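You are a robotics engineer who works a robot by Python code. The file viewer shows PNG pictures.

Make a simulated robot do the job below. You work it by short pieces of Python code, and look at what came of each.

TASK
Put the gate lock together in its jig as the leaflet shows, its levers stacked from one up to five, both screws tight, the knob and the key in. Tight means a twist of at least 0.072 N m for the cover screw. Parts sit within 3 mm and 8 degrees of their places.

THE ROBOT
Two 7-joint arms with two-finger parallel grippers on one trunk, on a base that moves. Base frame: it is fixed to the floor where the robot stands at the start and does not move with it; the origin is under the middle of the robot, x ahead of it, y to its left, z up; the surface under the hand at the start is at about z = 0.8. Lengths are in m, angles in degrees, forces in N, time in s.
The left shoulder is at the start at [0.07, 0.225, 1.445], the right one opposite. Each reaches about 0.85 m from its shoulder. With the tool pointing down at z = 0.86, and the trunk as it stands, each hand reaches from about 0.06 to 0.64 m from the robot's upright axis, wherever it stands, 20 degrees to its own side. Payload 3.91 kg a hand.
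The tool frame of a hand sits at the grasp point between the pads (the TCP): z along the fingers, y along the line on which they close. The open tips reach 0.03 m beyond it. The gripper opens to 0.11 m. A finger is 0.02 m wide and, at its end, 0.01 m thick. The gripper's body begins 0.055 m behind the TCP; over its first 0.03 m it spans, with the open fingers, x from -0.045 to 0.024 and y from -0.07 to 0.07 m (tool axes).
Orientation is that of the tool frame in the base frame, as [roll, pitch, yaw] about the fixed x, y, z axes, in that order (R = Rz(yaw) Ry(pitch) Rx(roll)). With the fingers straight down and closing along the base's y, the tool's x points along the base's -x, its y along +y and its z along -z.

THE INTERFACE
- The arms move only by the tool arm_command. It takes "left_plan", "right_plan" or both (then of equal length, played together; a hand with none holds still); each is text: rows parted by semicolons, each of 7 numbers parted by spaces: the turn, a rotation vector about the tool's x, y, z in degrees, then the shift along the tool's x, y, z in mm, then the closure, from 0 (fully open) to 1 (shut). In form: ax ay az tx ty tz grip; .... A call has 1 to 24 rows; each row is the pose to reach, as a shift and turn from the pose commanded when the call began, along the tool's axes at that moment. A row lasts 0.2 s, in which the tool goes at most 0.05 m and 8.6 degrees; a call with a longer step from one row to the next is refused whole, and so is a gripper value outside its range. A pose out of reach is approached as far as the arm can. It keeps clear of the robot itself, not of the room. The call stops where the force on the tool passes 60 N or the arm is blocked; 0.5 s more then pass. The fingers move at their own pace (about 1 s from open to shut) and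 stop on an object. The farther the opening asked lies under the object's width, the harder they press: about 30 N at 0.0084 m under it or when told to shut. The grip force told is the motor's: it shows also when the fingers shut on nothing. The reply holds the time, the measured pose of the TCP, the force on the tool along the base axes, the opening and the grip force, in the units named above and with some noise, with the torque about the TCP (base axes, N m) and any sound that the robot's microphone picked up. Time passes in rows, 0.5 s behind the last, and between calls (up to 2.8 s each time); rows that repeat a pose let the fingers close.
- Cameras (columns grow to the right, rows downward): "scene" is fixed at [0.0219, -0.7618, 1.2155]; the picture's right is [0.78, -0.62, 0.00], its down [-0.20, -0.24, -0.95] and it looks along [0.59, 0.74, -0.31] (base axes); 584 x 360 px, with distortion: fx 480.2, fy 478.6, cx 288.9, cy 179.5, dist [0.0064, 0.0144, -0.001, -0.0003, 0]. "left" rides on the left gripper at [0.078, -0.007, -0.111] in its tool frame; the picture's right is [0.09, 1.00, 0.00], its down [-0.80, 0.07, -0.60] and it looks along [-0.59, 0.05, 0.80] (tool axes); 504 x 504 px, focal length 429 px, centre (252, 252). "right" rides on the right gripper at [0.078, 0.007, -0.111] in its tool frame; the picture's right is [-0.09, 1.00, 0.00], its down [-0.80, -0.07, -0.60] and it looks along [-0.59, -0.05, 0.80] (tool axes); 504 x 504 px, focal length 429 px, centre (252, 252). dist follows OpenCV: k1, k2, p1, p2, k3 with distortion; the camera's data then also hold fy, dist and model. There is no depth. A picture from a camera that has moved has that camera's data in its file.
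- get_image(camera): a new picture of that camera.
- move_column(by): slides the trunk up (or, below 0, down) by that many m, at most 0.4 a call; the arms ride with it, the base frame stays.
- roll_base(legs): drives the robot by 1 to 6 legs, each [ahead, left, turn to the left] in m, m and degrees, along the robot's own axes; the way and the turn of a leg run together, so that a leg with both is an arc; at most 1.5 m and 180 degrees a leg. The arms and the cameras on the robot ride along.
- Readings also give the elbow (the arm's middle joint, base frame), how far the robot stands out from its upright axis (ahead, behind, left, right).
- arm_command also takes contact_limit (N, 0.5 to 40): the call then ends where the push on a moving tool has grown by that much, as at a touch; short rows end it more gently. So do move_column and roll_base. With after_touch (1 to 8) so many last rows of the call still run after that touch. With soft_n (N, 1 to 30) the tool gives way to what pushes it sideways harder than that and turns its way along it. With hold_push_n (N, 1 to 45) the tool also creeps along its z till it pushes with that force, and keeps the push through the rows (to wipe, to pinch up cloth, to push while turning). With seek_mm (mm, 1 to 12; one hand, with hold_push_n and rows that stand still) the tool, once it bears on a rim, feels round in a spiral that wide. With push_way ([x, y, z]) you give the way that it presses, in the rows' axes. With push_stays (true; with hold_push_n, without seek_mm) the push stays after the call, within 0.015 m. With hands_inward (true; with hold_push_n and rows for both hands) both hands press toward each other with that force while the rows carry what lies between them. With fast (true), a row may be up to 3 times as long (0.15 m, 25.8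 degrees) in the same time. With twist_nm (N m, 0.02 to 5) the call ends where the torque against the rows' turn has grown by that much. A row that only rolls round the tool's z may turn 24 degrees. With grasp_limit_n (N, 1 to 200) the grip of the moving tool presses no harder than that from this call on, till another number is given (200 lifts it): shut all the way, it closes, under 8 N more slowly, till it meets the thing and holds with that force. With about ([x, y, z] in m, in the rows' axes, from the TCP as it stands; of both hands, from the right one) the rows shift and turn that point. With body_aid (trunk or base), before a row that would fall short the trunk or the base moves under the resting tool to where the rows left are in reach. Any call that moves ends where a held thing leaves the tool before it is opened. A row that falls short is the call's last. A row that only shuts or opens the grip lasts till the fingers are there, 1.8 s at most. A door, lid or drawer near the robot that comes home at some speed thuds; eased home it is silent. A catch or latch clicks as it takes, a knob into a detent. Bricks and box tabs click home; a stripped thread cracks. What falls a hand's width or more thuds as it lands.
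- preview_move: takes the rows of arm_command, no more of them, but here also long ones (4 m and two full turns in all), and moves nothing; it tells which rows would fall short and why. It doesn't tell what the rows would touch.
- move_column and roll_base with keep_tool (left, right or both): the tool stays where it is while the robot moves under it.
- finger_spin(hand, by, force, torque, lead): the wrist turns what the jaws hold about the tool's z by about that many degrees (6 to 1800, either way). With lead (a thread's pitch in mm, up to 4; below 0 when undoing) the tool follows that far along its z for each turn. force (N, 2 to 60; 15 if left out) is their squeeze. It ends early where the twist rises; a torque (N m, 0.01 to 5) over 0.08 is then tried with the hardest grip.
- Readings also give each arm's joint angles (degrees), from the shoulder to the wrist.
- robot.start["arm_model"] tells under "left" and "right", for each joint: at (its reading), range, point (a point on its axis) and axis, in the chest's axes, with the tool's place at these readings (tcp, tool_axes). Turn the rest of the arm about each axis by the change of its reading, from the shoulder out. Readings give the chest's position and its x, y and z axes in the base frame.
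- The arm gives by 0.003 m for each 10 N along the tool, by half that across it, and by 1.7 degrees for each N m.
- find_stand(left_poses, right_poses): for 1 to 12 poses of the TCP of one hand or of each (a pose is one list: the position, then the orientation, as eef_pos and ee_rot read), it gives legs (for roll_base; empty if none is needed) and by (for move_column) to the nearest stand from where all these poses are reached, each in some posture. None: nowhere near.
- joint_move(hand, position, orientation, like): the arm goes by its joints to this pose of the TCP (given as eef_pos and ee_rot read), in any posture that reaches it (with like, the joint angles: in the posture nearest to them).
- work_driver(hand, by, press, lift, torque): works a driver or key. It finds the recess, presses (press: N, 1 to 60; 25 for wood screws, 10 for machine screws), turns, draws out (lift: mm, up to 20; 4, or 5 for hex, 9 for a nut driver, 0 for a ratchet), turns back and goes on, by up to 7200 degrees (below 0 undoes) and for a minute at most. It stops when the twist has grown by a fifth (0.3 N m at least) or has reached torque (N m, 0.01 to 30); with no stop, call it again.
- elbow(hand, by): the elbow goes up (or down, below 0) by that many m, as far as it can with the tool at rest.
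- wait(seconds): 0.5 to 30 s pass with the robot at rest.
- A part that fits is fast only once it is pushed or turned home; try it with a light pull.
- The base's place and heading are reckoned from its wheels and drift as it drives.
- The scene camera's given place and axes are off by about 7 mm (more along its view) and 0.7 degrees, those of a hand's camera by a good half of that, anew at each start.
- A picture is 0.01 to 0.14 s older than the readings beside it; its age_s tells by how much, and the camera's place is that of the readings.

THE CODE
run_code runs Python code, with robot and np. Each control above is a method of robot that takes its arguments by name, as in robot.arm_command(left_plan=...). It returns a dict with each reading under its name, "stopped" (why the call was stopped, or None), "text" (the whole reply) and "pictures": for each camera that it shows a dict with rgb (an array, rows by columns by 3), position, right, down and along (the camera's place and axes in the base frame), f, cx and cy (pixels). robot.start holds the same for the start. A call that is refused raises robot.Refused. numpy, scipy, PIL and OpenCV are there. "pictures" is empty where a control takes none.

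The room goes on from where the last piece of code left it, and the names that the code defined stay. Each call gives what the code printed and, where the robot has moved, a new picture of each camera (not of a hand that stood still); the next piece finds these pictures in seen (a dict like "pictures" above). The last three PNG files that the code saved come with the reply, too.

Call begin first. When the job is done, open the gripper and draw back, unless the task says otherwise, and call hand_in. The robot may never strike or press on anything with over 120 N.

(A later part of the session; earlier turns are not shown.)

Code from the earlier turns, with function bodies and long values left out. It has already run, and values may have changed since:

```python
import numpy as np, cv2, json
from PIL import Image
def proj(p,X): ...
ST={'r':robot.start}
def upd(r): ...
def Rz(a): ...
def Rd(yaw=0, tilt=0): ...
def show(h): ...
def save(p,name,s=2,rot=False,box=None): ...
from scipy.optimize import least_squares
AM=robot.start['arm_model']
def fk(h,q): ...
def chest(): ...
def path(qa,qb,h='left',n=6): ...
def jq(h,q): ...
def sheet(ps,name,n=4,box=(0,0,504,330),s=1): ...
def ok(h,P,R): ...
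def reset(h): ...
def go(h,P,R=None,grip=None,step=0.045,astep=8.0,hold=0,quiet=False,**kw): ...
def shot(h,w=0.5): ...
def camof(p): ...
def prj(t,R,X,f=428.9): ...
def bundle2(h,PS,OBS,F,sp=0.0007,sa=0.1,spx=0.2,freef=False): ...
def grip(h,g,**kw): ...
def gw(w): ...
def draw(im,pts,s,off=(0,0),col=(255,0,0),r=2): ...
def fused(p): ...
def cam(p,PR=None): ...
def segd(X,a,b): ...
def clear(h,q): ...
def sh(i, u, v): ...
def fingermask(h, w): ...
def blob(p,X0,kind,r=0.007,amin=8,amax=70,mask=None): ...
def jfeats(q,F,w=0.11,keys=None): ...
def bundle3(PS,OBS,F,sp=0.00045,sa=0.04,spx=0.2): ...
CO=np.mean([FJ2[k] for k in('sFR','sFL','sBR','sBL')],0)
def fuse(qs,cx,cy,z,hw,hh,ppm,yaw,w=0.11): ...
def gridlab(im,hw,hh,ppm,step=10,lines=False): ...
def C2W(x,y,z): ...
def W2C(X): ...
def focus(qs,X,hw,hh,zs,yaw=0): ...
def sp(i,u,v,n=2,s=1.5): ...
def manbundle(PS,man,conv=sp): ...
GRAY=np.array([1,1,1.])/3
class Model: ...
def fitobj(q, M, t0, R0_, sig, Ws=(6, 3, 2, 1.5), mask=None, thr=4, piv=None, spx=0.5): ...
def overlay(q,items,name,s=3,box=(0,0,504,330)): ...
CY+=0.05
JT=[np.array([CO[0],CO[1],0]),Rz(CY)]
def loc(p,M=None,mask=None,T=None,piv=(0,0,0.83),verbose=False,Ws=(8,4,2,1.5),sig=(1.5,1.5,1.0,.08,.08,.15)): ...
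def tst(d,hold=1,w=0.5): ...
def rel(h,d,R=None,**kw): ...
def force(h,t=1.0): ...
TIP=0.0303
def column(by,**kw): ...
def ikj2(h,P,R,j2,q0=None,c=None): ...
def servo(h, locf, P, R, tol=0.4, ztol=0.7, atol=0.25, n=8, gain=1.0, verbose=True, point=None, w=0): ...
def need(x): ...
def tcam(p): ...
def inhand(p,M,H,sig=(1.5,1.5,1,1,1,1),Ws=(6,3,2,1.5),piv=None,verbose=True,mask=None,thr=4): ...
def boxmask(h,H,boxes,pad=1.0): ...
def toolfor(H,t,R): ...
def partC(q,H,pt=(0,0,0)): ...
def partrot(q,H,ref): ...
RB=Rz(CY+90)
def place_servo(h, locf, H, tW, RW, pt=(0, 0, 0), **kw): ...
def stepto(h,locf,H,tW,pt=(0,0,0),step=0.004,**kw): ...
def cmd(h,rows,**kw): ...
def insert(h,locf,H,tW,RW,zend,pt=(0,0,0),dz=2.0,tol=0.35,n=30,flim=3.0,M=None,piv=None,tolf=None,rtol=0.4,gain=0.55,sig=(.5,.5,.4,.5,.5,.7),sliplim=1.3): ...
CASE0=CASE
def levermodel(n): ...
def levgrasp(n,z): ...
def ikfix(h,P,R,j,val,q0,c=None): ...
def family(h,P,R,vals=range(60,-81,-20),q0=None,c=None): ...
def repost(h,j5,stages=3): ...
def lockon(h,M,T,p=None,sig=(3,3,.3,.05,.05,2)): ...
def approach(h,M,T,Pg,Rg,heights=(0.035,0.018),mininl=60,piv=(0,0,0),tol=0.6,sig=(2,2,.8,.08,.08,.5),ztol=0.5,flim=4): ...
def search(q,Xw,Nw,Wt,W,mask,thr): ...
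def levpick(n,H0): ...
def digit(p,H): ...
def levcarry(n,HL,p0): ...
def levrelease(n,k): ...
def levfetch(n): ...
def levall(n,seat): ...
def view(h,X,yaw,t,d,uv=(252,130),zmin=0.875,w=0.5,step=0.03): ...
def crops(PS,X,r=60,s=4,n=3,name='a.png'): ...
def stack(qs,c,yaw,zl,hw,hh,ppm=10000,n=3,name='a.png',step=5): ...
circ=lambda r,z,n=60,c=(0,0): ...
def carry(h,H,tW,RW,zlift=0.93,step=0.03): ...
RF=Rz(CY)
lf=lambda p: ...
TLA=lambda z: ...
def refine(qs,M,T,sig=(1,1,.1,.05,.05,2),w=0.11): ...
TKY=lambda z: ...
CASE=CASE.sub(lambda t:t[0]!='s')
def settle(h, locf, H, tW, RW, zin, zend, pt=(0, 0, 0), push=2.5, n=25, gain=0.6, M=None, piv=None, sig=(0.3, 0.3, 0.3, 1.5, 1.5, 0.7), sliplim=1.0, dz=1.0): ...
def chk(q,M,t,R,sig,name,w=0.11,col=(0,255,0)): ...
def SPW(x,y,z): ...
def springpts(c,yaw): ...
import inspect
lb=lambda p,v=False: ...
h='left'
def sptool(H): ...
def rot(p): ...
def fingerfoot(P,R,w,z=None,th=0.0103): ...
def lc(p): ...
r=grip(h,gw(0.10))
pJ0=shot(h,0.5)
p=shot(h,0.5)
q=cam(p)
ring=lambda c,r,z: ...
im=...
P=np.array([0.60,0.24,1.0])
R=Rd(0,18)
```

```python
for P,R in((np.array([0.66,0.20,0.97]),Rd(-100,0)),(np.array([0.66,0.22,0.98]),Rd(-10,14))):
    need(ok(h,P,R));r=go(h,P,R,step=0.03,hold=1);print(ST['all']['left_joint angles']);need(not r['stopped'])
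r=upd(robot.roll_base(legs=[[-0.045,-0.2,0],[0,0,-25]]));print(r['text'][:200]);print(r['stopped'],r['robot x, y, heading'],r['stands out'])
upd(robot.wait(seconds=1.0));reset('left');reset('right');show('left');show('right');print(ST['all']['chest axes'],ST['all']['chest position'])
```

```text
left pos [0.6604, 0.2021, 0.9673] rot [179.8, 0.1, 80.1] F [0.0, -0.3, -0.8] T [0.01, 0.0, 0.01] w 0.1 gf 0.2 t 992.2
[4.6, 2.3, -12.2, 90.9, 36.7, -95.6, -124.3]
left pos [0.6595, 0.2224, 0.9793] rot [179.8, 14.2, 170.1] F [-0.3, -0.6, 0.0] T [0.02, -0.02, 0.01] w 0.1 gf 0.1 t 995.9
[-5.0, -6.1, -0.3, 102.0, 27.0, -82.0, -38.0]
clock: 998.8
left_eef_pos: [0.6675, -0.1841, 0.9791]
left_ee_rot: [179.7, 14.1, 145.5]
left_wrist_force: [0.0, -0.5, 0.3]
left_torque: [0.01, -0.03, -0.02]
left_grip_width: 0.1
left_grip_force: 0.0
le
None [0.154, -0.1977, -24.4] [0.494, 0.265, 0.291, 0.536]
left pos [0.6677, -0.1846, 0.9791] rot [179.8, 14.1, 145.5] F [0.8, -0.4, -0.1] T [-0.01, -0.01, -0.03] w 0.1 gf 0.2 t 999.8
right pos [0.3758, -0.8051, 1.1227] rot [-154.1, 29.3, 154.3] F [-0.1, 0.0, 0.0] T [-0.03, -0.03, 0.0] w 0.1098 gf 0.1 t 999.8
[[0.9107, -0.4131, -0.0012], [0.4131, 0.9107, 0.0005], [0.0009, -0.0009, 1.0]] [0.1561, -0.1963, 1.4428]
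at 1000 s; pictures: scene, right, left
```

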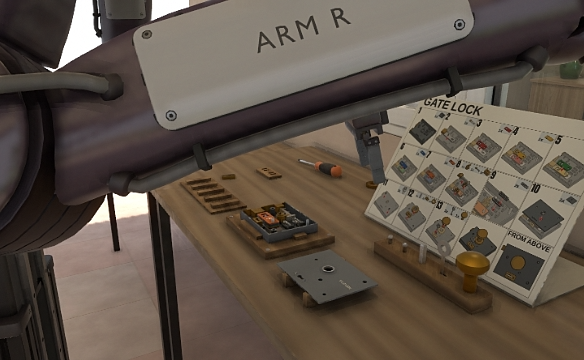

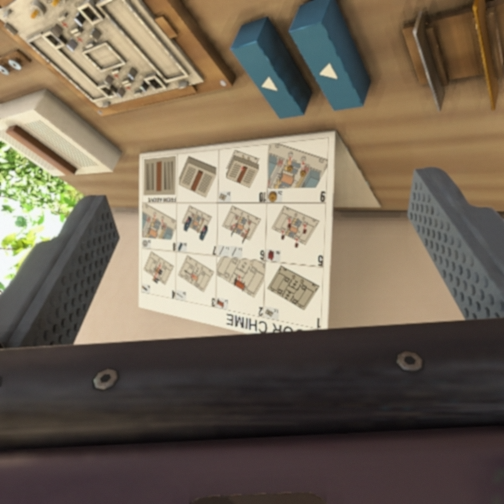

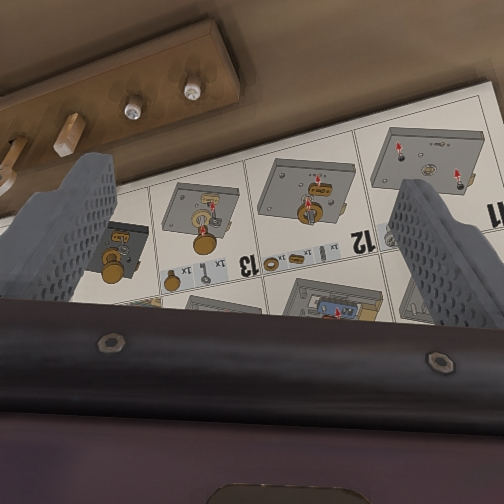

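```python
print(JT)
JT_old=[JT[0].copy(),JT[1].copy()]
JV2=[]
for yaw,t,d in((CY-10,-12,0.25),(CY-50,-12,0.25),(CY-90,-12,0.25)):
    p=view(h,C2W(0,0,0.83),yaw,t,d,uv=(252,150),zmin=0.89)
    if p is None: continue
    print(p['q']);q=cam(p)
    t_,R_,s_=fitobj(q,CASE,*JT,(4,4,1,.05,.05,1),Ws=(14,8,4,2,1.5),mask=fingermask(h,0.1),piv=(0,0,0.83));print(s_['n'],s_['inl'],s_['rms'],np.round(s_['v'],2))
    JV2.append((p,t_,R_,s_))
ims=[overlay(cam(p),[(t_+CASE.X@R_.T,(0,255,0))],None,s=2) for p,t_,R_,s_ in JV2]
Image.fromarray(np.hstack(ims[:2])).save('a.png')
```

```text
[array([ 0.5745, -0.0286,  0.    ]), array([[ 0.984 ,  0.1782,  0.    ],
       [-0.1782,  0.984 , -0.    ],
       [-0.    ,  0.    ,  1.    ]])]
[19.2, 59.2, -45.3, 96.7, -82.5, -26.2, 118.4]
432 387 0.21 [-2.29  5.04  0.16 -0.    0.01  0.08]
[39.5, 61.1, -73.7, 100.9, -77.7, -27.7, 90.3]
374 371 0.15 [-1.75  5.35 -0.03  0.    0.01  0.1 ]
[40.2, 62.9, -78.2, 106.5, -73.0, -36.6, 53.9]
318 307 0.17 [-1.83  5.66 -0.35  0.   -0.    0.09]
at 1009 s; pictures: scene, left
```

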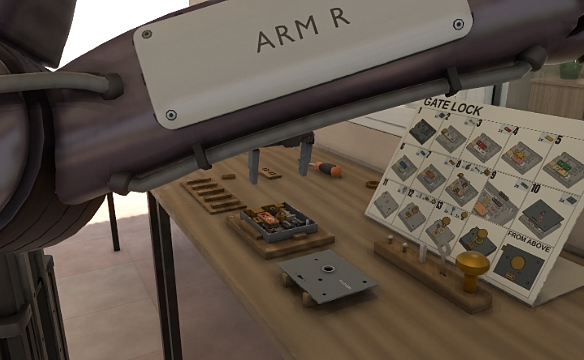

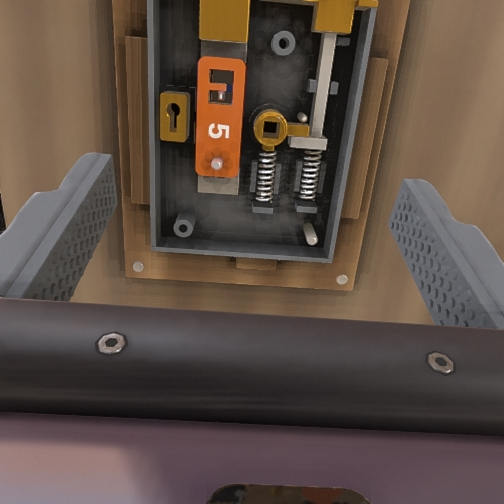

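```python
def setcase(v):
    global CO,CY,JT,RB,RF
    t=JT[0]+JT[1]@np.array([v[0],v[1],0])/1000;CY=CY+v[5];CO=np.array(t[:2]);JT=[np.r_[CO,0.],Rz(CY)];RB=Rz(CY+90);RF=Rz(CY);print(CO,CY)
setcase(np.mean([s_['v'] for _,_,_,s_ in JV2],0))
print(np.array(AM['left']['range']),ST['all']['left_elbow'])
XC=np.array([0.48,-0.268,0.83])
CV=[]
for yaw,t,d in((CY-90,-15,0.27),(CY-45,-10,0.27),(CY,-10,0.27)):
    p=view(h,XC,yaw,t,d,uv=(252,150),zmin=0.93)
    if p is None: continue
    print(p['q'],p['tp']);CV.append(p)
sheet(CV,'a.png',n=3,s=1.3)
```

```text
[ 0.5735 -0.0229] -10.176452370657804
[[ -66.  170.]
 [ -23.  147.]
 [-147.  147.]
 [   2.  144.]
 [ -84.   84.]
 [-115.  115.]
 [-172.  172.]] [0.5104, 0.1727, 1.3278]
[76.6, 6.6, -119.1, 93.4, -75.2, -11.9, 104.0] [ 0.4777 -0.2759  0.9686]
[72.0, 19.3, -111.2, 98.0, -72.2, -13.2, 138.5] [ 0.4765 -0.2654  0.9687]
[59.4, 27.7, -95.3, 98.3, -75.2, -19.6, 172.4] [ 0.4755 -0.2684  0.9696]
at 1017 s; pictures: scene, left, a.png
```

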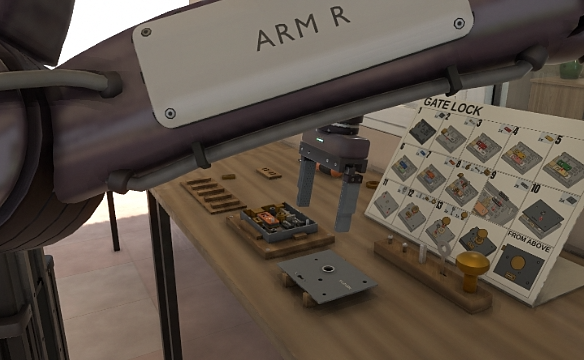

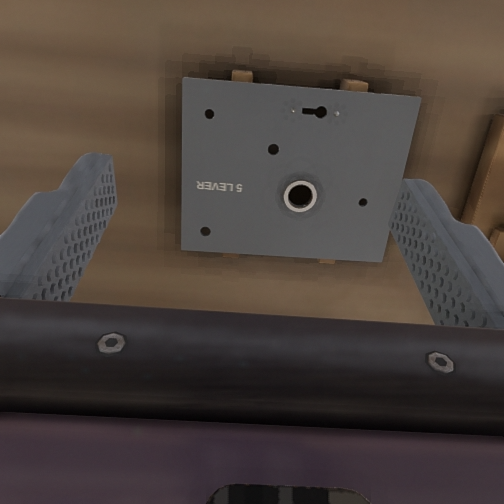

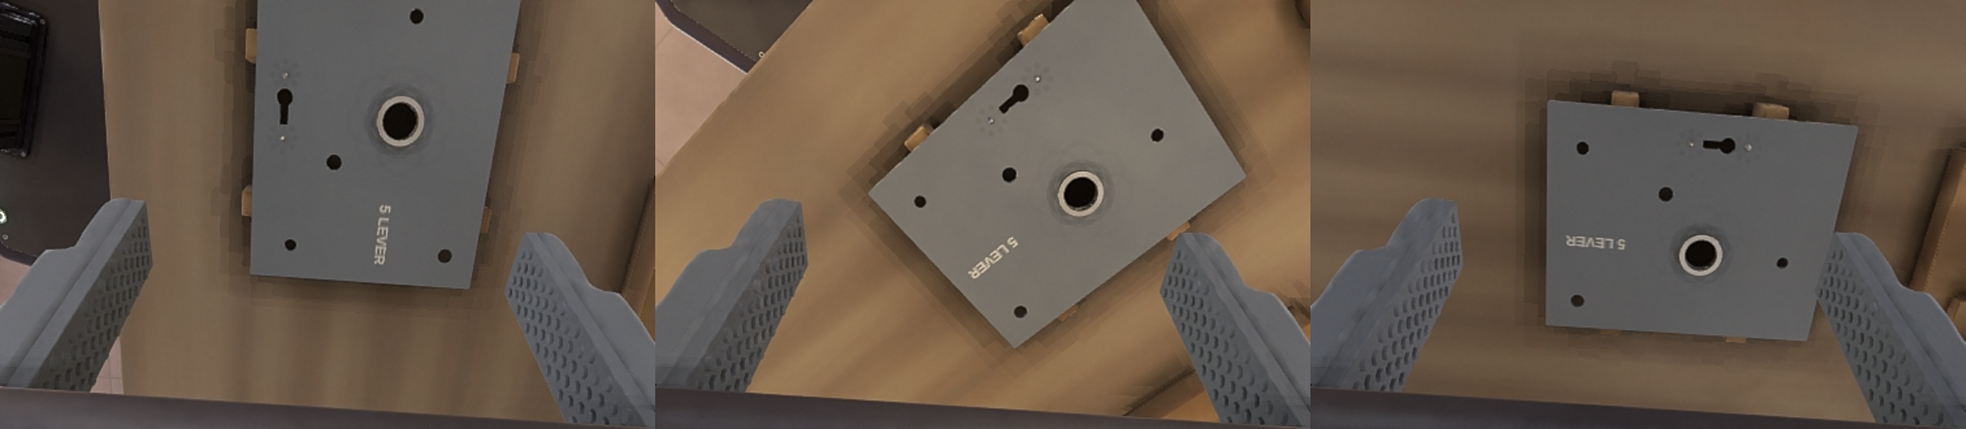

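```python
P=np.array([0.53,-0.22,0.97]);R=Rd(CY-20,6)
need(ok(h,P,R));go(h,P,R,step=0.02,hold=1);print(ST['all']['left_joint angles'])
fam=family(h,P,R,vals=range(-80,41,20))
```

```text
left pos [0.5322, -0.2185, 0.97] rot [179.6, 6.0, 149.9] F [-0.4, -0.6, -0.6] T [-0.01, 0.01, 0.0] w 0.1 gf 0.1 t 1018.4
[62.0, 41.5, -101.0, 109.3, -64.4, -34.4, 146.6]
[ 30.9  39.6 -62.3 106.4 -80.  -49.  133.8] 0.0 [ 0.2    0.402 -0.203]
[  69.    39.6 -109.4  109.7  -60.   -31.1  149.4] 0.0 [ 0.292  0.401 -0.093]
[  93.3   23.3 -141.   112.   -40.   -19.5  164.8] 0.0 [0.348 0.331 0.001]
[  97.3   17.9 -147.   112.5  -34.4  -17.3  168.8] 0.7 [0.356 0.306 0.02 ]
[  97.2   18.1 -147.   112.4  -34.2  -17.3  168.5] 1.67 [0.355 0.307 0.02 ]
[  97.2   18.3 -147.   112.4  -34.   -17.4  168.3] 2.65 [0.355 0.308 0.02 ]
[  97.1   18.5 -147.   112.4  -33.8  -17.4  168. ] 3.64 [0.355 0.309 0.019]
at 1018 s; pictures: scene, left
```

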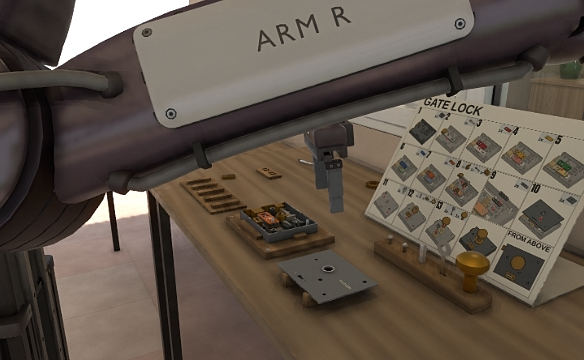

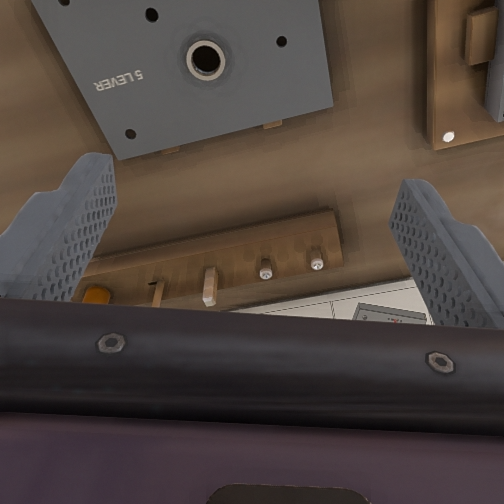

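```python
def fam2(P,R,j=2,vals=range(-100,21,10),q0=None):
    q=np.array(ST['all'][h+'_joint angles']) if q0 is None else np.array(q0,float);out={}
    for v in vals:
        q,er=ikfix(h,P,R,j,v,q);out[v]=q;print(q,er,np.round(fk(h,q)[2][3],3))
    return out
f1=fam2(P,R);print()
f2=fam2(P,R,q0=[0,0,-10,90,0,-80,0],vals=range(10,-71,-10))
```

```text
[  61.3   41.5 -100.   109.   -64.4  -34.4  145.9] 0.0 [ 0.274  0.408 -0.117]
[ 53.2  42.4 -90.  108.4 -68.6 -38.  142.6] 0.0 [ 0.255  0.412 -0.141]
[ 45.   42.3 -80.  107.7 -72.7 -41.7 139.4] 0.0 [ 0.236  0.412 -0.164]
[ 37.   41.2 -70.  107.  -76.8 -45.7 136.2] 0.0 [ 0.216  0.408 -0.186]
[ 29.1  38.9 -60.  106.3 -81.  -50.1 133. ] 0.0 [ 0.195  0.399 -0.209]
[ 23.3  36.5 -52.4 105.7 -84.  -53.7 130.2] 0.72 [ 0.178  0.39  -0.225]
[ 20.7  35.9 -49.4 105.6 -84.  -55.1 128. ] 3.06 [ 0.169  0.388 -0.231]
[ 17.8  34.9 -46.  105.6 -84.  -56.9 125.4] 5.61 [ 0.158  0.384 -0.238]
[ 14.2  33.3 -41.6 105.5 -84.  -59.3 122.1] 8.54 [ 0.145  0.378 -0.247]
[-16.9   4.5 -10.  112.3 -36.9 -88.6  42.2] 0.0 [-0.001  0.245 -0.293]
[ -9.6  -2.5  -0.8 105.7 -84.  -92.   78.4] 0.14 [ 0.037  0.211 -0.299]
[ -9.8  -3.7   0.2 105.8 -84.  -92.7  77.1] 1.62 [ 0.036  0.205 -0.299]
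[ -9.9  -4.7   1.1 105.9 -84.  -93.4  76. ] 3.02 [ 0.036  0.2   -0.298]

[ -9.8  -3.7   0.2 105.8 -84.  -92.7  77.1] 1.62 [ 0.036  0.205 -0.299]
[ -9.6  -2.5  -0.8 105.7 -84.  -92.   78.4] 0.14 [ 0.037  0.211 -0.299]
[-16.9   4.5 -10.  112.3 -36.9 -88.6  42.2] 0.0 [-0.001  0.245 -0.293]
[-18.1   8.5 -20.  113.8   4.7 -88.1  11.2] 0.0 [-0.007  0.262 -0.289]
[-13.8  10.2 -30.  111.6  44.  -88.8 -18.2] 0.0 [ 0.014  0.268 -0.293]
[ -4.7  10.9 -39.4 105.7  84.  -92.  -49.1] 0.11 [ 0.059  0.269 -0.298]
[ -4.   11.9 -40.7 105.8  84.  -92.8 -47.7] 1.75 [ 0.062  0.274 -0.297]
[ -3.3  12.9 -41.8 105.9  84.  -93.6 -46.4] 3.34 [ 0.065  0.278 -0.296]
[ -2.6  13.8 -43.  106.   84.  -94.3 -45.2] 4.88 [ 0.069  0.283 -0.295]
at 1018 s; pictures: none, as the robot has not moved
```

```python
qa=np.array(ST['all']['left_joint angles'])
P2=np.array([0.56,-0.2,1.0]);R2=Rd(CY-15,14)
qb,er=ikfix(h,P2,R2,4,0,np.array([-18.1,8.5,-20,113.8,4.7,-88.1,11.2]));print(qb,er)
c,C=chest()
for s in np.linspace(0,1,9):
    qq=qa+(qb-qa)*s;Pp,Rr,pts,_=fk(h,qq);print(np.round(c+C@Pp,3),np.round((C@Rr)[:,2],2),np.round(c+C@pts[3],3),np.round(c+C@pts[5],3))
```

```text
[-20.9  10.2 -14.6 120.    0.  -83.7  17. ] 0.0
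[ 0.529 -0.217  0.97 ] [ 0.09 -0.04 -0.99] [0.576 0.062 1.328] [ 0.512 -0.208  1.159]
[ 0.494 -0.3    0.985] [ 0.09 -0.27 -0.96] [0.558 0.051 1.288] [ 0.477 -0.248  1.167]
[ 0.472 -0.365  1.015] [ 0.1  -0.45 -0.89] [0.532 0.044 1.25 ] [ 0.453 -0.28   1.184]
[ 0.472 -0.408  1.05 ] [ 0.16 -0.56 -0.81] [0.497 0.041 1.216] [ 0.442 -0.301  1.204]
[ 0.493 -0.422  1.077] [ 0.24 -0.6  -0.76] [0.456 0.041 1.187] [ 0.447 -0.309  1.222]
[ 0.525 -0.407  1.085] [ 0.33 -0.55 -0.77] [0.409 0.043 1.166] [ 0.463 -0.302  1.231]
[ 0.556 -0.362  1.072] [ 0.37 -0.44 -0.82] [0.358 0.048 1.154] [ 0.486 -0.278  1.227]
[ 0.572 -0.291  1.04 ] [ 0.34 -0.28 -0.9 ] [0.305 0.054 1.152] [ 0.507 -0.238  1.211]
[ 0.56 -0.2   1.  ] [ 0.22 -0.1  -0.97] [0.251 0.06  1.159] [ 0.518 -0.18   1.185]
at 1018 s; pictures: none, as the robot has not moved
```

```python
okj=jq(h,qb)
if not okj:
    qm=(qa+qb)/2;qm[2]+=12;print(qm);path(qa,qm);path(qm,qb)
upd(robot.wait(seconds=0.5));reset(h);show(h);print(ST['all']['left_joint angles'])
```

```text
None [-21.0, 9.7, -12.6, 120.2, -7.7, -83.8, 22.8] [0.5607, -0.1994, 1.0011]
left pos [0.5606, -0.1997, 1.001] rot [179.9, 13.9, 154.9] F [-0.8, -0.2, 0.5] T [0.02, -0.04, 0.02] w 0.1 gf 0.0 t 1022.5
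[-21.0, 9.8, -12.7, 120.1, -7.7, -83.9, 22.8]
at 1022 s; pictures: scene, left
```

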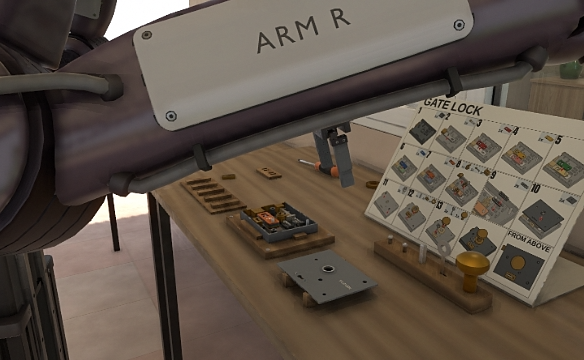

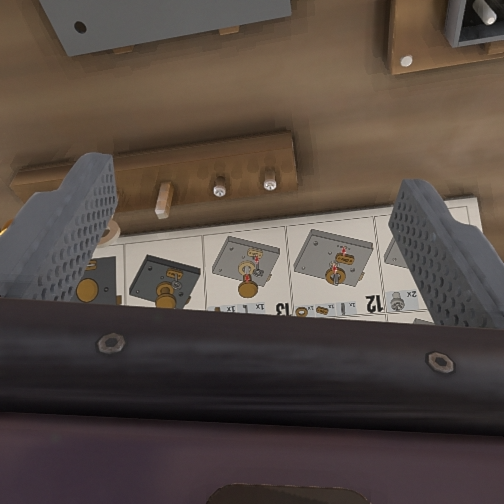

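```python
for yaw,t,d,X in((CY,10,0.17,XC+[0.0,0,0]),(CY-45,25,0.17,XC),(CY-90,0,0.17,XC)):
    p=view(h,X,yaw,t,d,uv=(252,120),zmin=0.872,step=0.02)
    if p is None: continue
    print(p['q'],p['tp']);CV.append(p)
cvv=crops(CV,XC+[0.0,-0.005,0],r=160,s=2,n=3)
```

```text
[-9.0, 15.8, -42.8, 97.1, 12.5, -74.3, 47.1] [ 0.4899 -0.2678  0.8817]
[-9.1, 32.3, -48.3, 103.1, -4.0, -49.2, 30.2] [ 0.4804 -0.2661  0.8841]
[4.6, 13.3, -38.1, 86.1, -56.6, -73.8, 18.0] [ 0.4786 -0.2903  0.8785]
at 1030 s; pictures: scene, left, a.png
```

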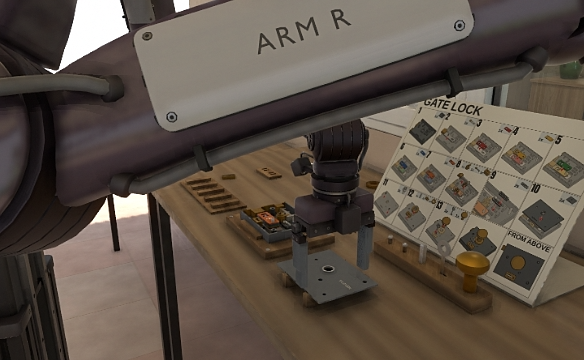

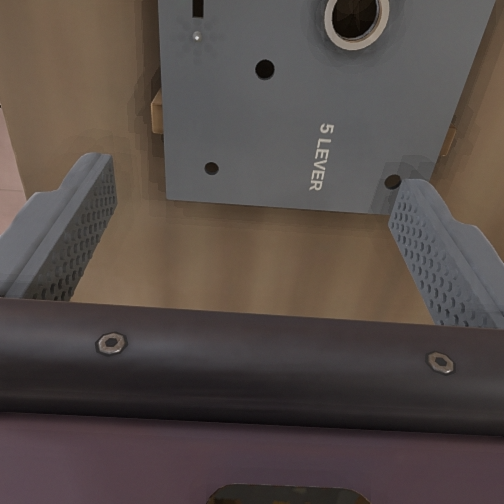

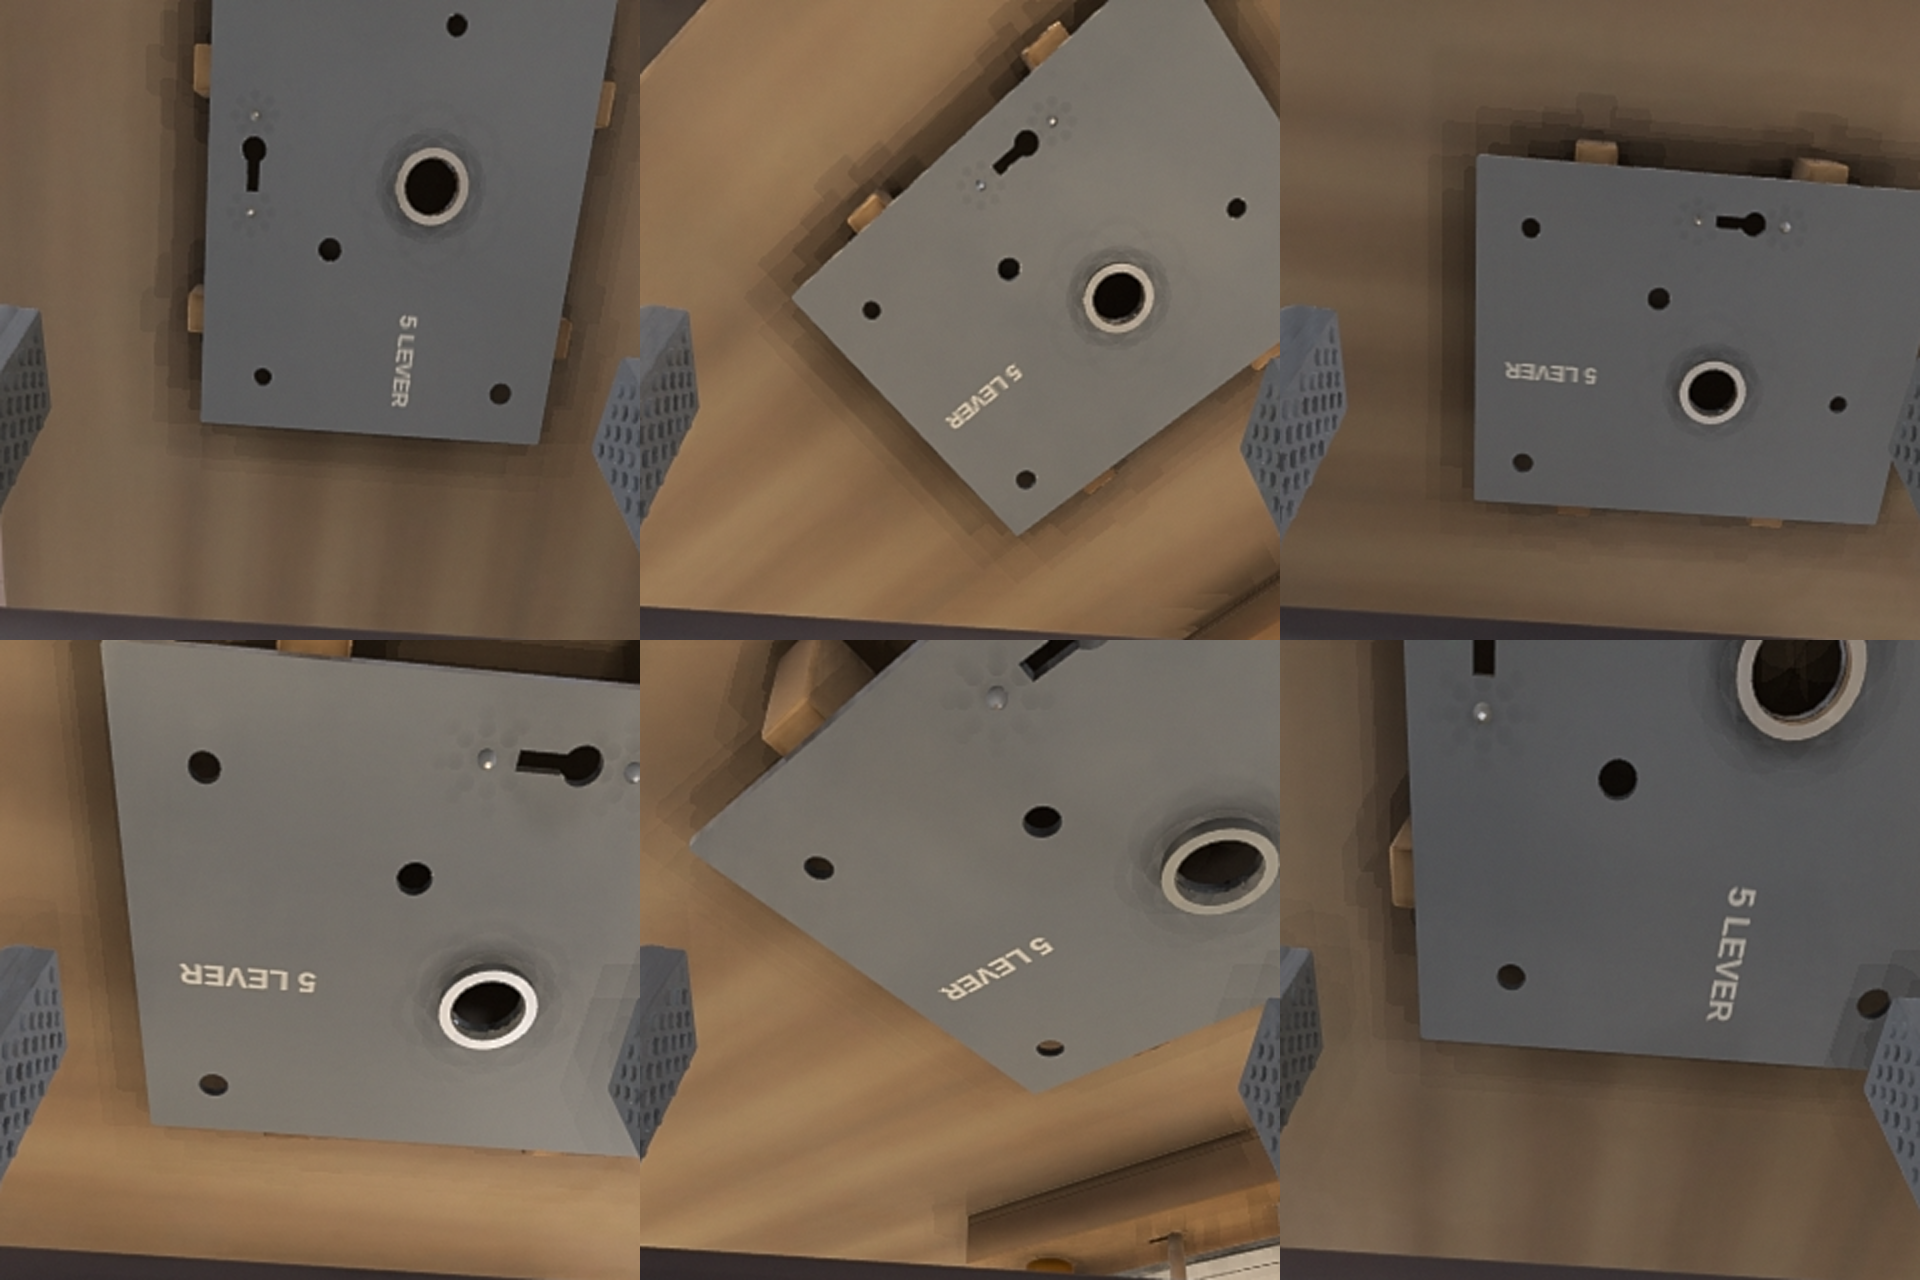

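```python
man={'B':[(263,376),(872,310),(1530,228),(204,767),(819,868),(1511,977)],
'L':[(330,249),(1009,268),(1659,298),(414,878),(1042,821),(1617,779)],
'P':[(500,393),(1026,479),(1523,463),(213,1084),(1050,1048),(1873,1004)],
'A':[(457,25),(1236,208),(1838,404),None,None,None],
'col':[(432,186),(1119,297),(1713,392),(488,1009),(1221,871),None],
'c1':[(201,422),(792,298),(1478,154),None,(690,848),(1421,1039)],
'c2':[(539,444),(1017,536),(1475,499),(151,1125),(1036,1094),None],
'peg1':[(250,213),(980,186),(1699,221),(487,760),(996,698),(1482,713)],
'peg2':[(255,116),(1052,121),(1787,227),None,None,None],
'key':[(254,150),(1026,143),(1753,224),(582,765),None,None]}
FCV,CC=manbundle(CV,man,cvv)
for k,v in FCV.items(): print(k,np.round(v,4))
nom={'B':(-36,-54),'L':(-18,-14),'P':(40,-54),'A':(12,48)}
A_=np.array([nom[k] for k in nom],float)/1000;B_=np.array([FCV[k][:2] for k in nom])
a0=A_-A_.mean(0);b0=B_-B_.mean(0);th=np.degrees(np.arctan2(np.cross(a0,b0).sum(),(a0*b0).sum()));zc=np.mean([FCV[k][2] for k in nom])
TC=[np.r_[B_.mean(0)-Rz(th)[:2,:2]@A_.mean(0),zc],Rz(th)];print(TC[0],th)
for k,v in FCV.items(): print(k,np.round(TC[1].T@(v-TC[0])*1000,2))
```

```text
px 0.2659865995737921 pose corr [0.2301 0.3727 0.2908] [0.0049 0.0055 0.0055]
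B [ 0.4602 -0.2913  0.8249]
L [ 0.4845 -0.2551  0.8248]
P [ 0.5346 -0.3043  0.8246]
A [ 0.5248 -0.1993  0.8241]
col [ 0.5156 -0.2401  0.8271]
c1 [ 0.439  -0.3037  0.8248]
c2 [ 0.5468 -0.3225  0.8246]
peg1 [ 0.4625 -0.2422  0.826 ]
peg2 [ 0.4668 -0.2168  0.8284]
key [ 0.4655 -0.2256  0.8248]
[ 0.5047 -0.2444  0.8246] -9.955051984427534
B [-35.77 -53.91   0.27]
L [-18.05 -14.06   0.18]
P [ 39.79 -53.86   0.03]
A [12.03 47.83 -0.48]
col [9.96 6.07 2.52]
c1 [-54.48 -69.75   0.27]
c2 [ 54.97 -69.68   0.07]
peg1 [-41.91  -5.2    1.4 ]
peg2 [-42.09  20.61   3.79]
key [-41.92  11.65   0.19]
at 1030 s; pictures: none, as the robot has not moved
```

```python
def covermodel(rp=3.3,rs=2.75,ro=10,ri=7.6,hc=3.0,hx=55,hy=70):
    M=Model()
    M.rect(-hx,hx,-hy,hy,0,1,np.array([-0.6,0,0.9]),'edge',step=2.0)
    for c,r,t in(((-18,-14),rp,'L'),((40,-54),rp,'P'),((12,48),rs,'A'),((-36,-54),rs,'B')): M.circ((*c,0),r,-1,GRAY,t,n=24)
    M.circ((10,6,hc),ro,1,GRAY,'co',n=48);M.circ((10,6,hc),ri,-1,GRAY,'ci',n=40)
    M.circ((-42,12,0),3.5,-1,GRAY,'key',a0=-50,a1=230)
    return M.done()
COV=covermodel()
out=[]
for qq in CC:
    t,R_,s_=fitobj(qq,COV.sub(lambda t:t not in('co','ci')),*TC,(1,1,1,.1,.1,1),mask=fingermask(h,0.1));print(s_['n'],s_['inl'],s_['rms'],np.round(s_['v'],2));out.append((t,R_))
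# per-feature free fits
def featfit(qs,Ts,mk,x0,w=0.1,Ws=(3,2,1.5)):
    x=np.array(x0,float)
    for W in Ws:
        M=mk(*x);obs=[]
        for qq,(t,R) in zip(qs,Ts):
            search.T=np.cross(M.N,[0,0,1.])@R.T if getattr(M,'T',None) is None else M.T@R.T
            obs.append(search(qq,t+M.X@R.T,M.N@R.T,M.W,W,fingermask(qq['h'],qq.get('w',w)),4));search.T=None
        def res(x):
            M=mk(*x);return np.concatenate([((proj(qq,t+M.X[g]@R.T)-pt[g])*nn[g]).sum(1) for qq,(t,R),(pt,nn,g) in zip(qs,Ts,obs)])
        s=least_squares(res,x,loss='cauchy',f_scale=0.4,diff_step=None,x_scale=1.0);x=s.x
    return np.round(x,2),len(s.fun),round(float(np.median(np.abs(s.fun))*1.48),2)
for nm,c,r,z,sg in(('L',(-18,-14),3.3,0,-1),('P',(40,-54),3.3,0,-1),('A',(12,48),2.75,0,-1),('B',(-36,-54),2.75,0,-1),('co',(10,6),10,2.7,1),('ci',(10,6),7.6,2.7,-1)):
    print(nm,featfit(CC,out,lambda x,y,z,r:Model().circ((x,y,z),r,sg,GRAY,n=32).done(),(*c,z,r)))
print('edge',featfit(CC,out,lambda a,b,c,d:Model().seg((a,-68,0),(a,68,0),(1,0,0),np.array([-0.6,0,0.9]),step=2).seg((b,-68,0),(b,68,0),(-1,0,0),np.array([-0.6,0,0.9]),step=2).seg((-53,c,0),(53,c,0),(0,1,0),np.array([-0.6,0,0.9]),step=2).seg((-53,d,0),(53,d,0),(0,-1,0),np.array([-0.6,0,0.9]),step=2).done(),(-55,55,-70,70)))
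save(CV[4],'a.png',s=5,box=(150,0,504,230))
```

```text
293 291 0.14 [-0.1  -0.03 -0.08  0.   -0.    0.01]
343 343 0.11 [-0.03 -0.21 -0.43  0.01 -0.02  0.03]
342 342 0.16 [ 0.07 -0.23 -0.29 -0.01 -0.03  0.07]
261 202 0.22 [-0.33  0.15 -0.03 -0.01 -0.09  0.06]
192 164 0.15 [-1.    0.38  0.7   0.01 -0.03  0.08]
177 173 0.14 [ 0.04 -0.17 -0.51  0.    0.02  0.1 ]
L (array([-18.02, -13.93,   0.9 ,   3.36]), 192, 0.34)
P (array([ 39.91, -53.93,   0.1 ,   3.38]), 179, 0.12)
A (array([11.98, 47.86,  0.15,  2.72]), 103, 0.12)
B (array([-35.84, -53.74,   0.71,   2.75]), 192, 0.33)
co (array([ 9.89,  5.86,  3.57, 10.42]), 180, 0.26)
ci (array([9.94, 5.81, 3.6 , 7.93]), 181, 0.25)
edge (array([-55.04,  55.03, -69.99,  69.96]), 1026, 0.11)
at 1030 s; pictures: a.png
```

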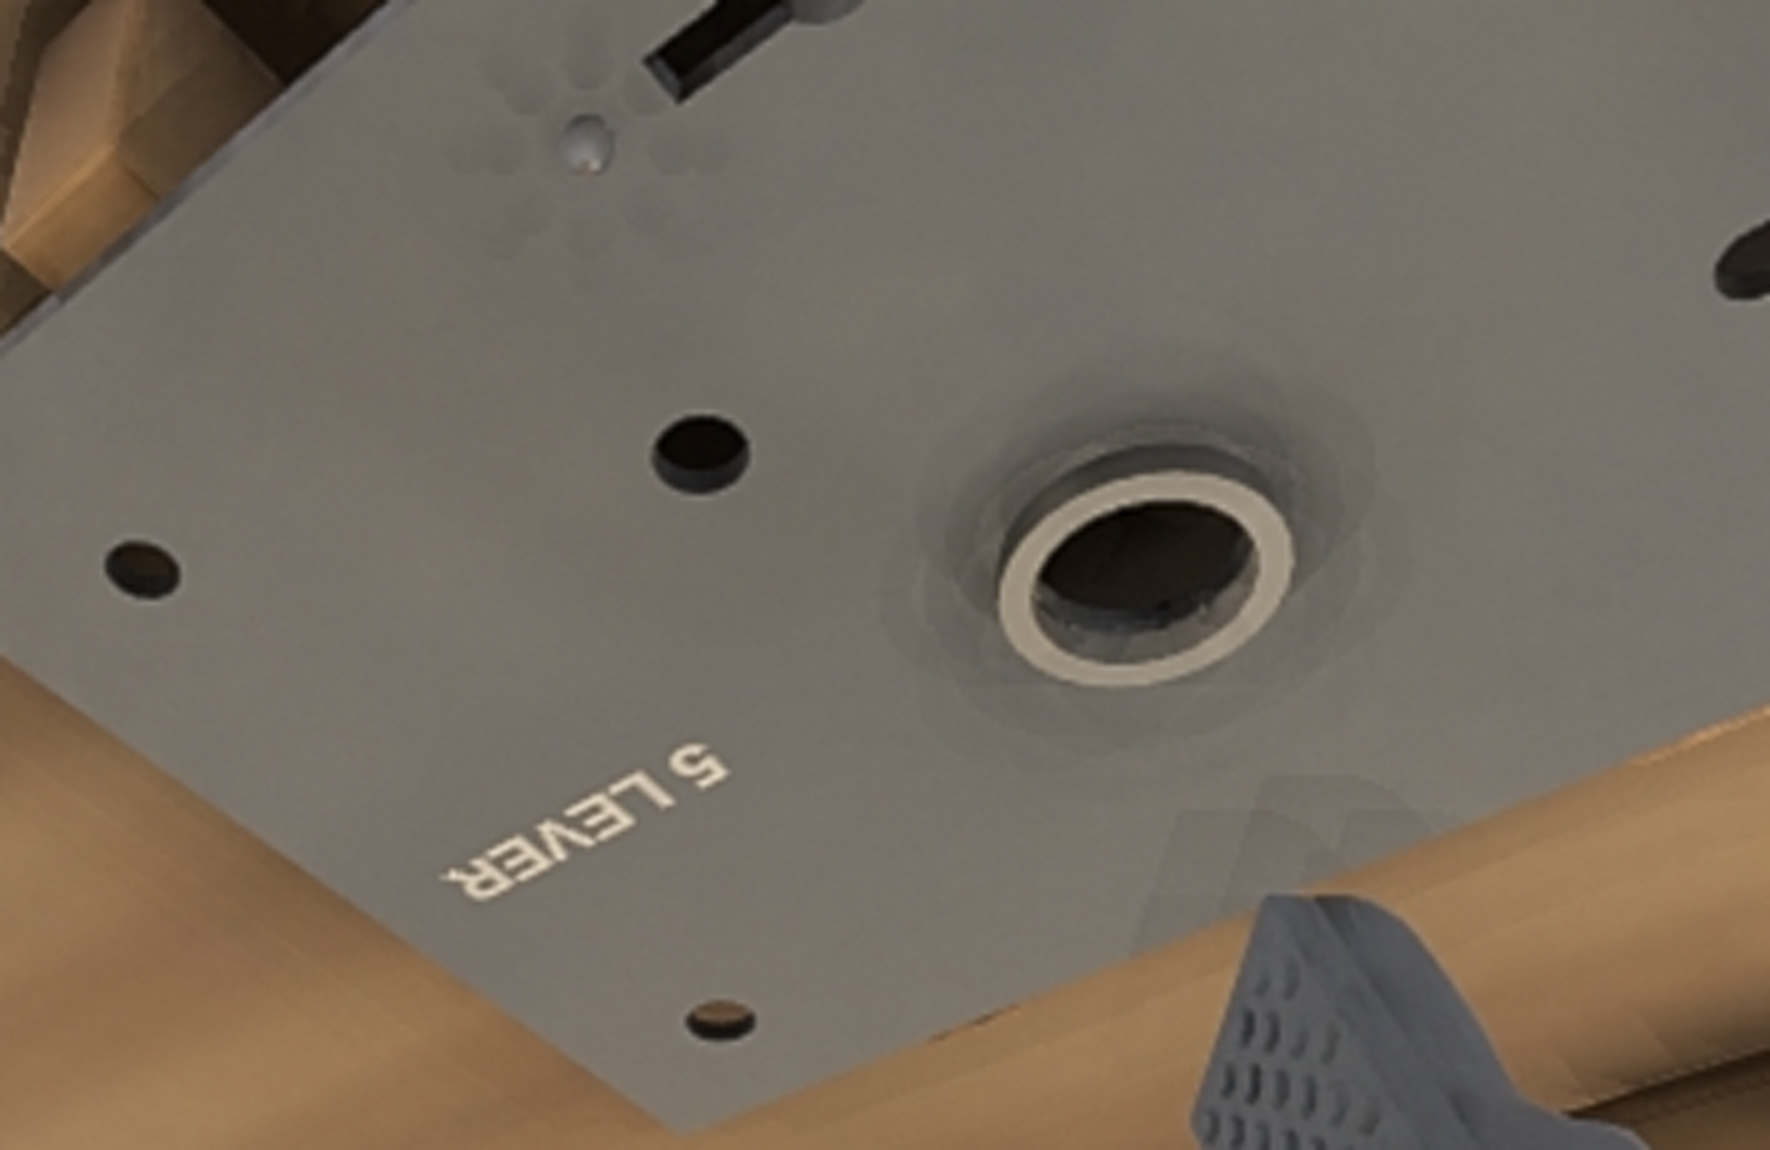

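```python
out=[]
for qq in CC:
    t,R_,s_=fitobj(qq,COV.sub(lambda t:t in('L','P','A','B','key')),*TC,(.5,.5,.3,.05,.05,.3),mask=fingermask(h,0.1));print(s_['n'],s_['inl'],s_['rms'],np.round(s_['v'],2));out.append((t,R_))
for nm,c,r,z,sg in(('co',(10,6),10.4,2.7,1),('ci',(10,6),7.9,2.7,-1)):
    print(nm,featfit(CC,out,lambda x,y,z,r:Model().circ((x,y,z),r,sg,GRAY,n=32).done(),(*c,z,r)))
# synthetic views: jig picture rectified from an earlier view, with the cover drawn over it
qj=loc(JV2[2][0]);qj0=None
def synth(yawrel,dz):
    R=Rd(CY+yawrel);P=C2W(10,6,0.837+dz+TIP);q=cam(JV2[0][0],(P,R));im=np.full((504,504,3),90,np.uint8)
    def poly(pts,z,col): cv2.fillConvexPoly(im,np.round(proj(q,np.array([C2W(x,y,z) for x,y in pts]))).astype(np.int32),col)
    poly([(-75,-98),(75,-98),(75,98),(-75,98)],0.8155,(150,110,70))
    for s in(-1,1): poly([(s*55.5,-45),(s*63,-45),(s*63,45),(s*55.5,45)],0.8235,(190,150,100))
    poly([(-55,-70),(55,-70),(55,70),(-55,70)],0.835,(40,40,40));poly([(28,55),(44,55),(44,82),(28,82)],0.834,(220,170,0))
    for x in(-68,68):
        for y in(-91,91): cv2.circle(im,tuple(np.round(proj(q,C2W(x,y,0.8163))).astype(int)),7,(255,255,255),-1)
    poly([(-55,-70),(55,-70),(55,70),(-55,70)],0.837+dz,(120,125,130))
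    for c in((-18,-14),(40,-54),(12,48),(-36,-54),(-42,12)): cv2.circle(im,tuple(np.round(proj(q,C2W(*c,0.837+dz))).astype(int)),7,(0,0,0),-1)
    im[fingermask(h,0.02)]=(60,60,110);cv2.putText(im,str(yawrel),(10,320),0,0.8,(255,255,0),2);return im[:330]
Image.fromarray(np.vstack([np.hstack([synth(y,0.008) for y in r_]) for r_ in((0,-30,-59),(-90,-135,-180),(45,90,121))])).save('a.png')
```

```text
117 116 0.2 [-0.07 -0.02 -0.22  0.   -0.    0.  ]
117 117 0.17 [-0.01 -0.19 -0.27  0.    0.    0.04]
117 115 0.2 [ 0.16 -0.23 -0.26  0.    0.    0.07]
93 80 0.41 [ 0.41 -0.01 -0.3   0.01  0.01  0.  ]
86 83 0.39 [ 0.31 -0.49 -0.23  0.01  0.01  0.04]
61 47 0.39 [ 0.05 -0.04 -0.1   0.    0.    0.03]
co (array([ 9.97,  5.96,  2.93, 10.51]), 180, 0.18)
ci (array([10.03,  5.94,  2.95,  7.99]), 180, 0.21)
at 1030 s; pictures: a.png
```

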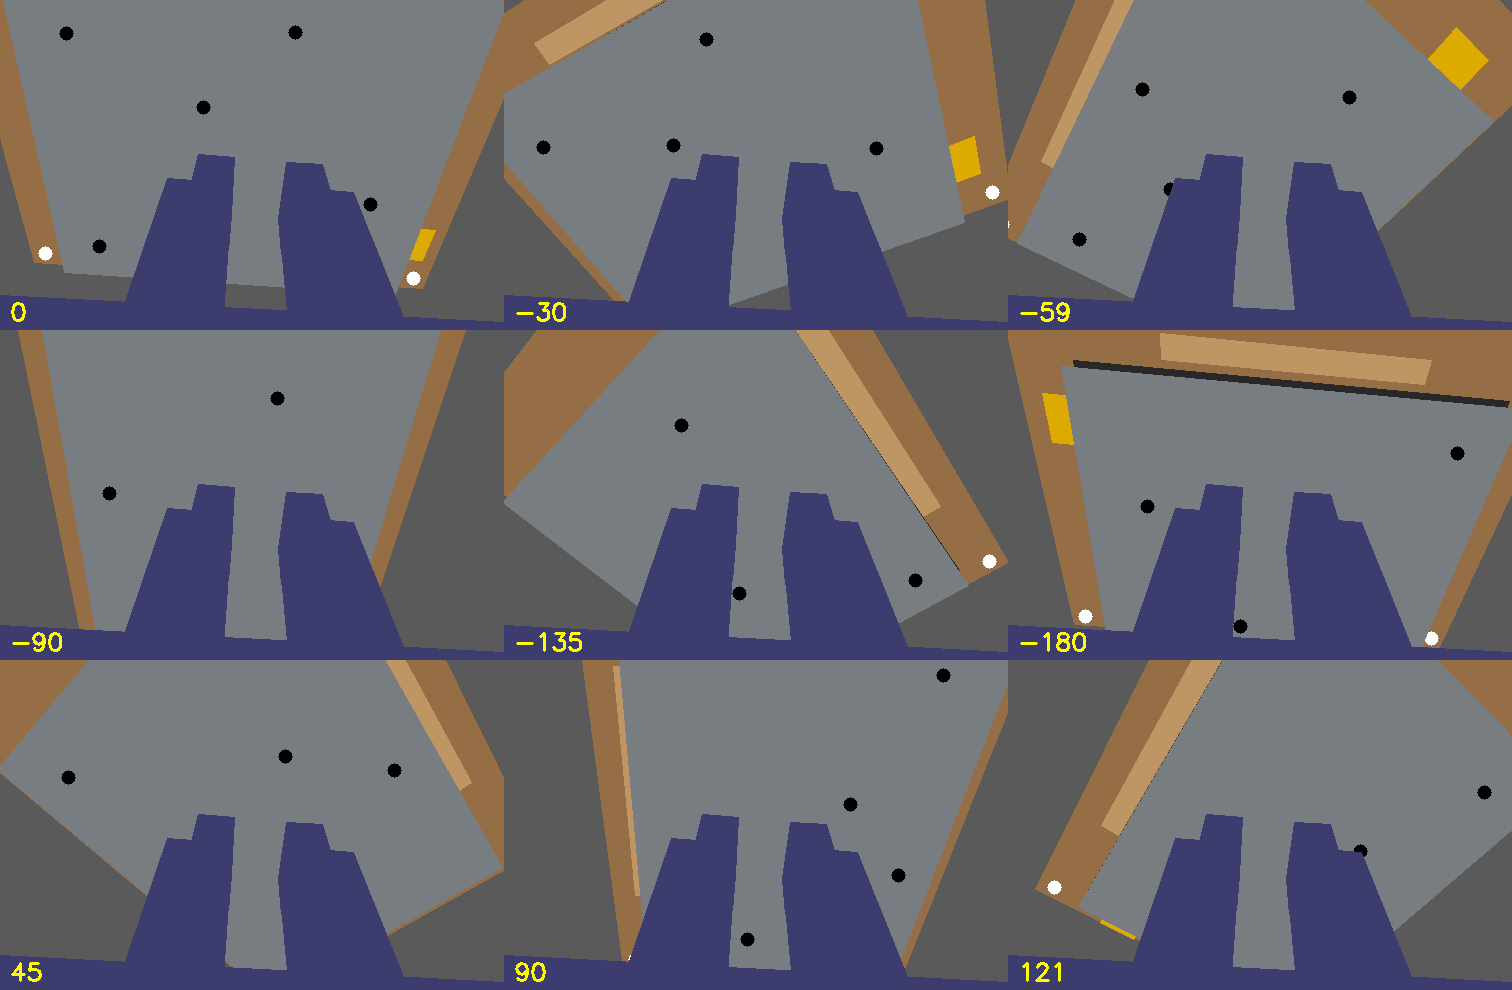

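```python
COV=covermodel(rp=3.37,rs=2.75,ro=10.5,ri=8.0,hc=3.0)
TC[0]=TC[0]+TC[1]@np.array([0.05,-0.15,-0.25])/1000;TC[1]=TC[1]@Rz(0.04)
Image.fromarray(np.vstack([np.hstack([synth(y,dz) for dz in(0,0.008,0.025)]) for y in(0,-12,-22)])).save('a.png')
qs=[loc(x[0]) for x in JV2]
qo=loc(pJ0,T=JT_old)
A=JT[1]@JT_old[1].T;qo=cam(pJ0,(A@(qo['P']-JT_old[0])+JT[0],A@qo['R']));qs.append(qo);JQ=qs
ims=[gridlab(fuse(qs,CO[0],CO[1],z,0.105,0.085,4500,CY,w=0.1),0.105,0.085,4500) for z in(0.8155,0.8235)]
Image.fromarray(np.hstack(ims)).save('b.png')
for t in('sFL','sFR','sBL','sBR'):
    m=CASE0.tag==t;print(t,CASE0.X[m].mean(0)*1000,np.ptp(CASE0.X[m],axis=0)*1000,CASE0.W[m][0])
```

```text
sFL [-68.0686  90.9024 816.4688] [7.3 7.3 0. ] [0. 0. 1.]
sFR [-67.9592 -90.8123 816.5359] [7.3 7.3 0. ] [0. 0. 1.]
sBL [ 67.9481  91.105  816.3187] [7.3 7.3 0. ] [0. 0. 1.]
sBR [ 68.0797 -91.1951 815.7809] [7.3 7.3 0. ] [0. 0. 1.]
at 1030 s; pictures: a.png, b.png
```

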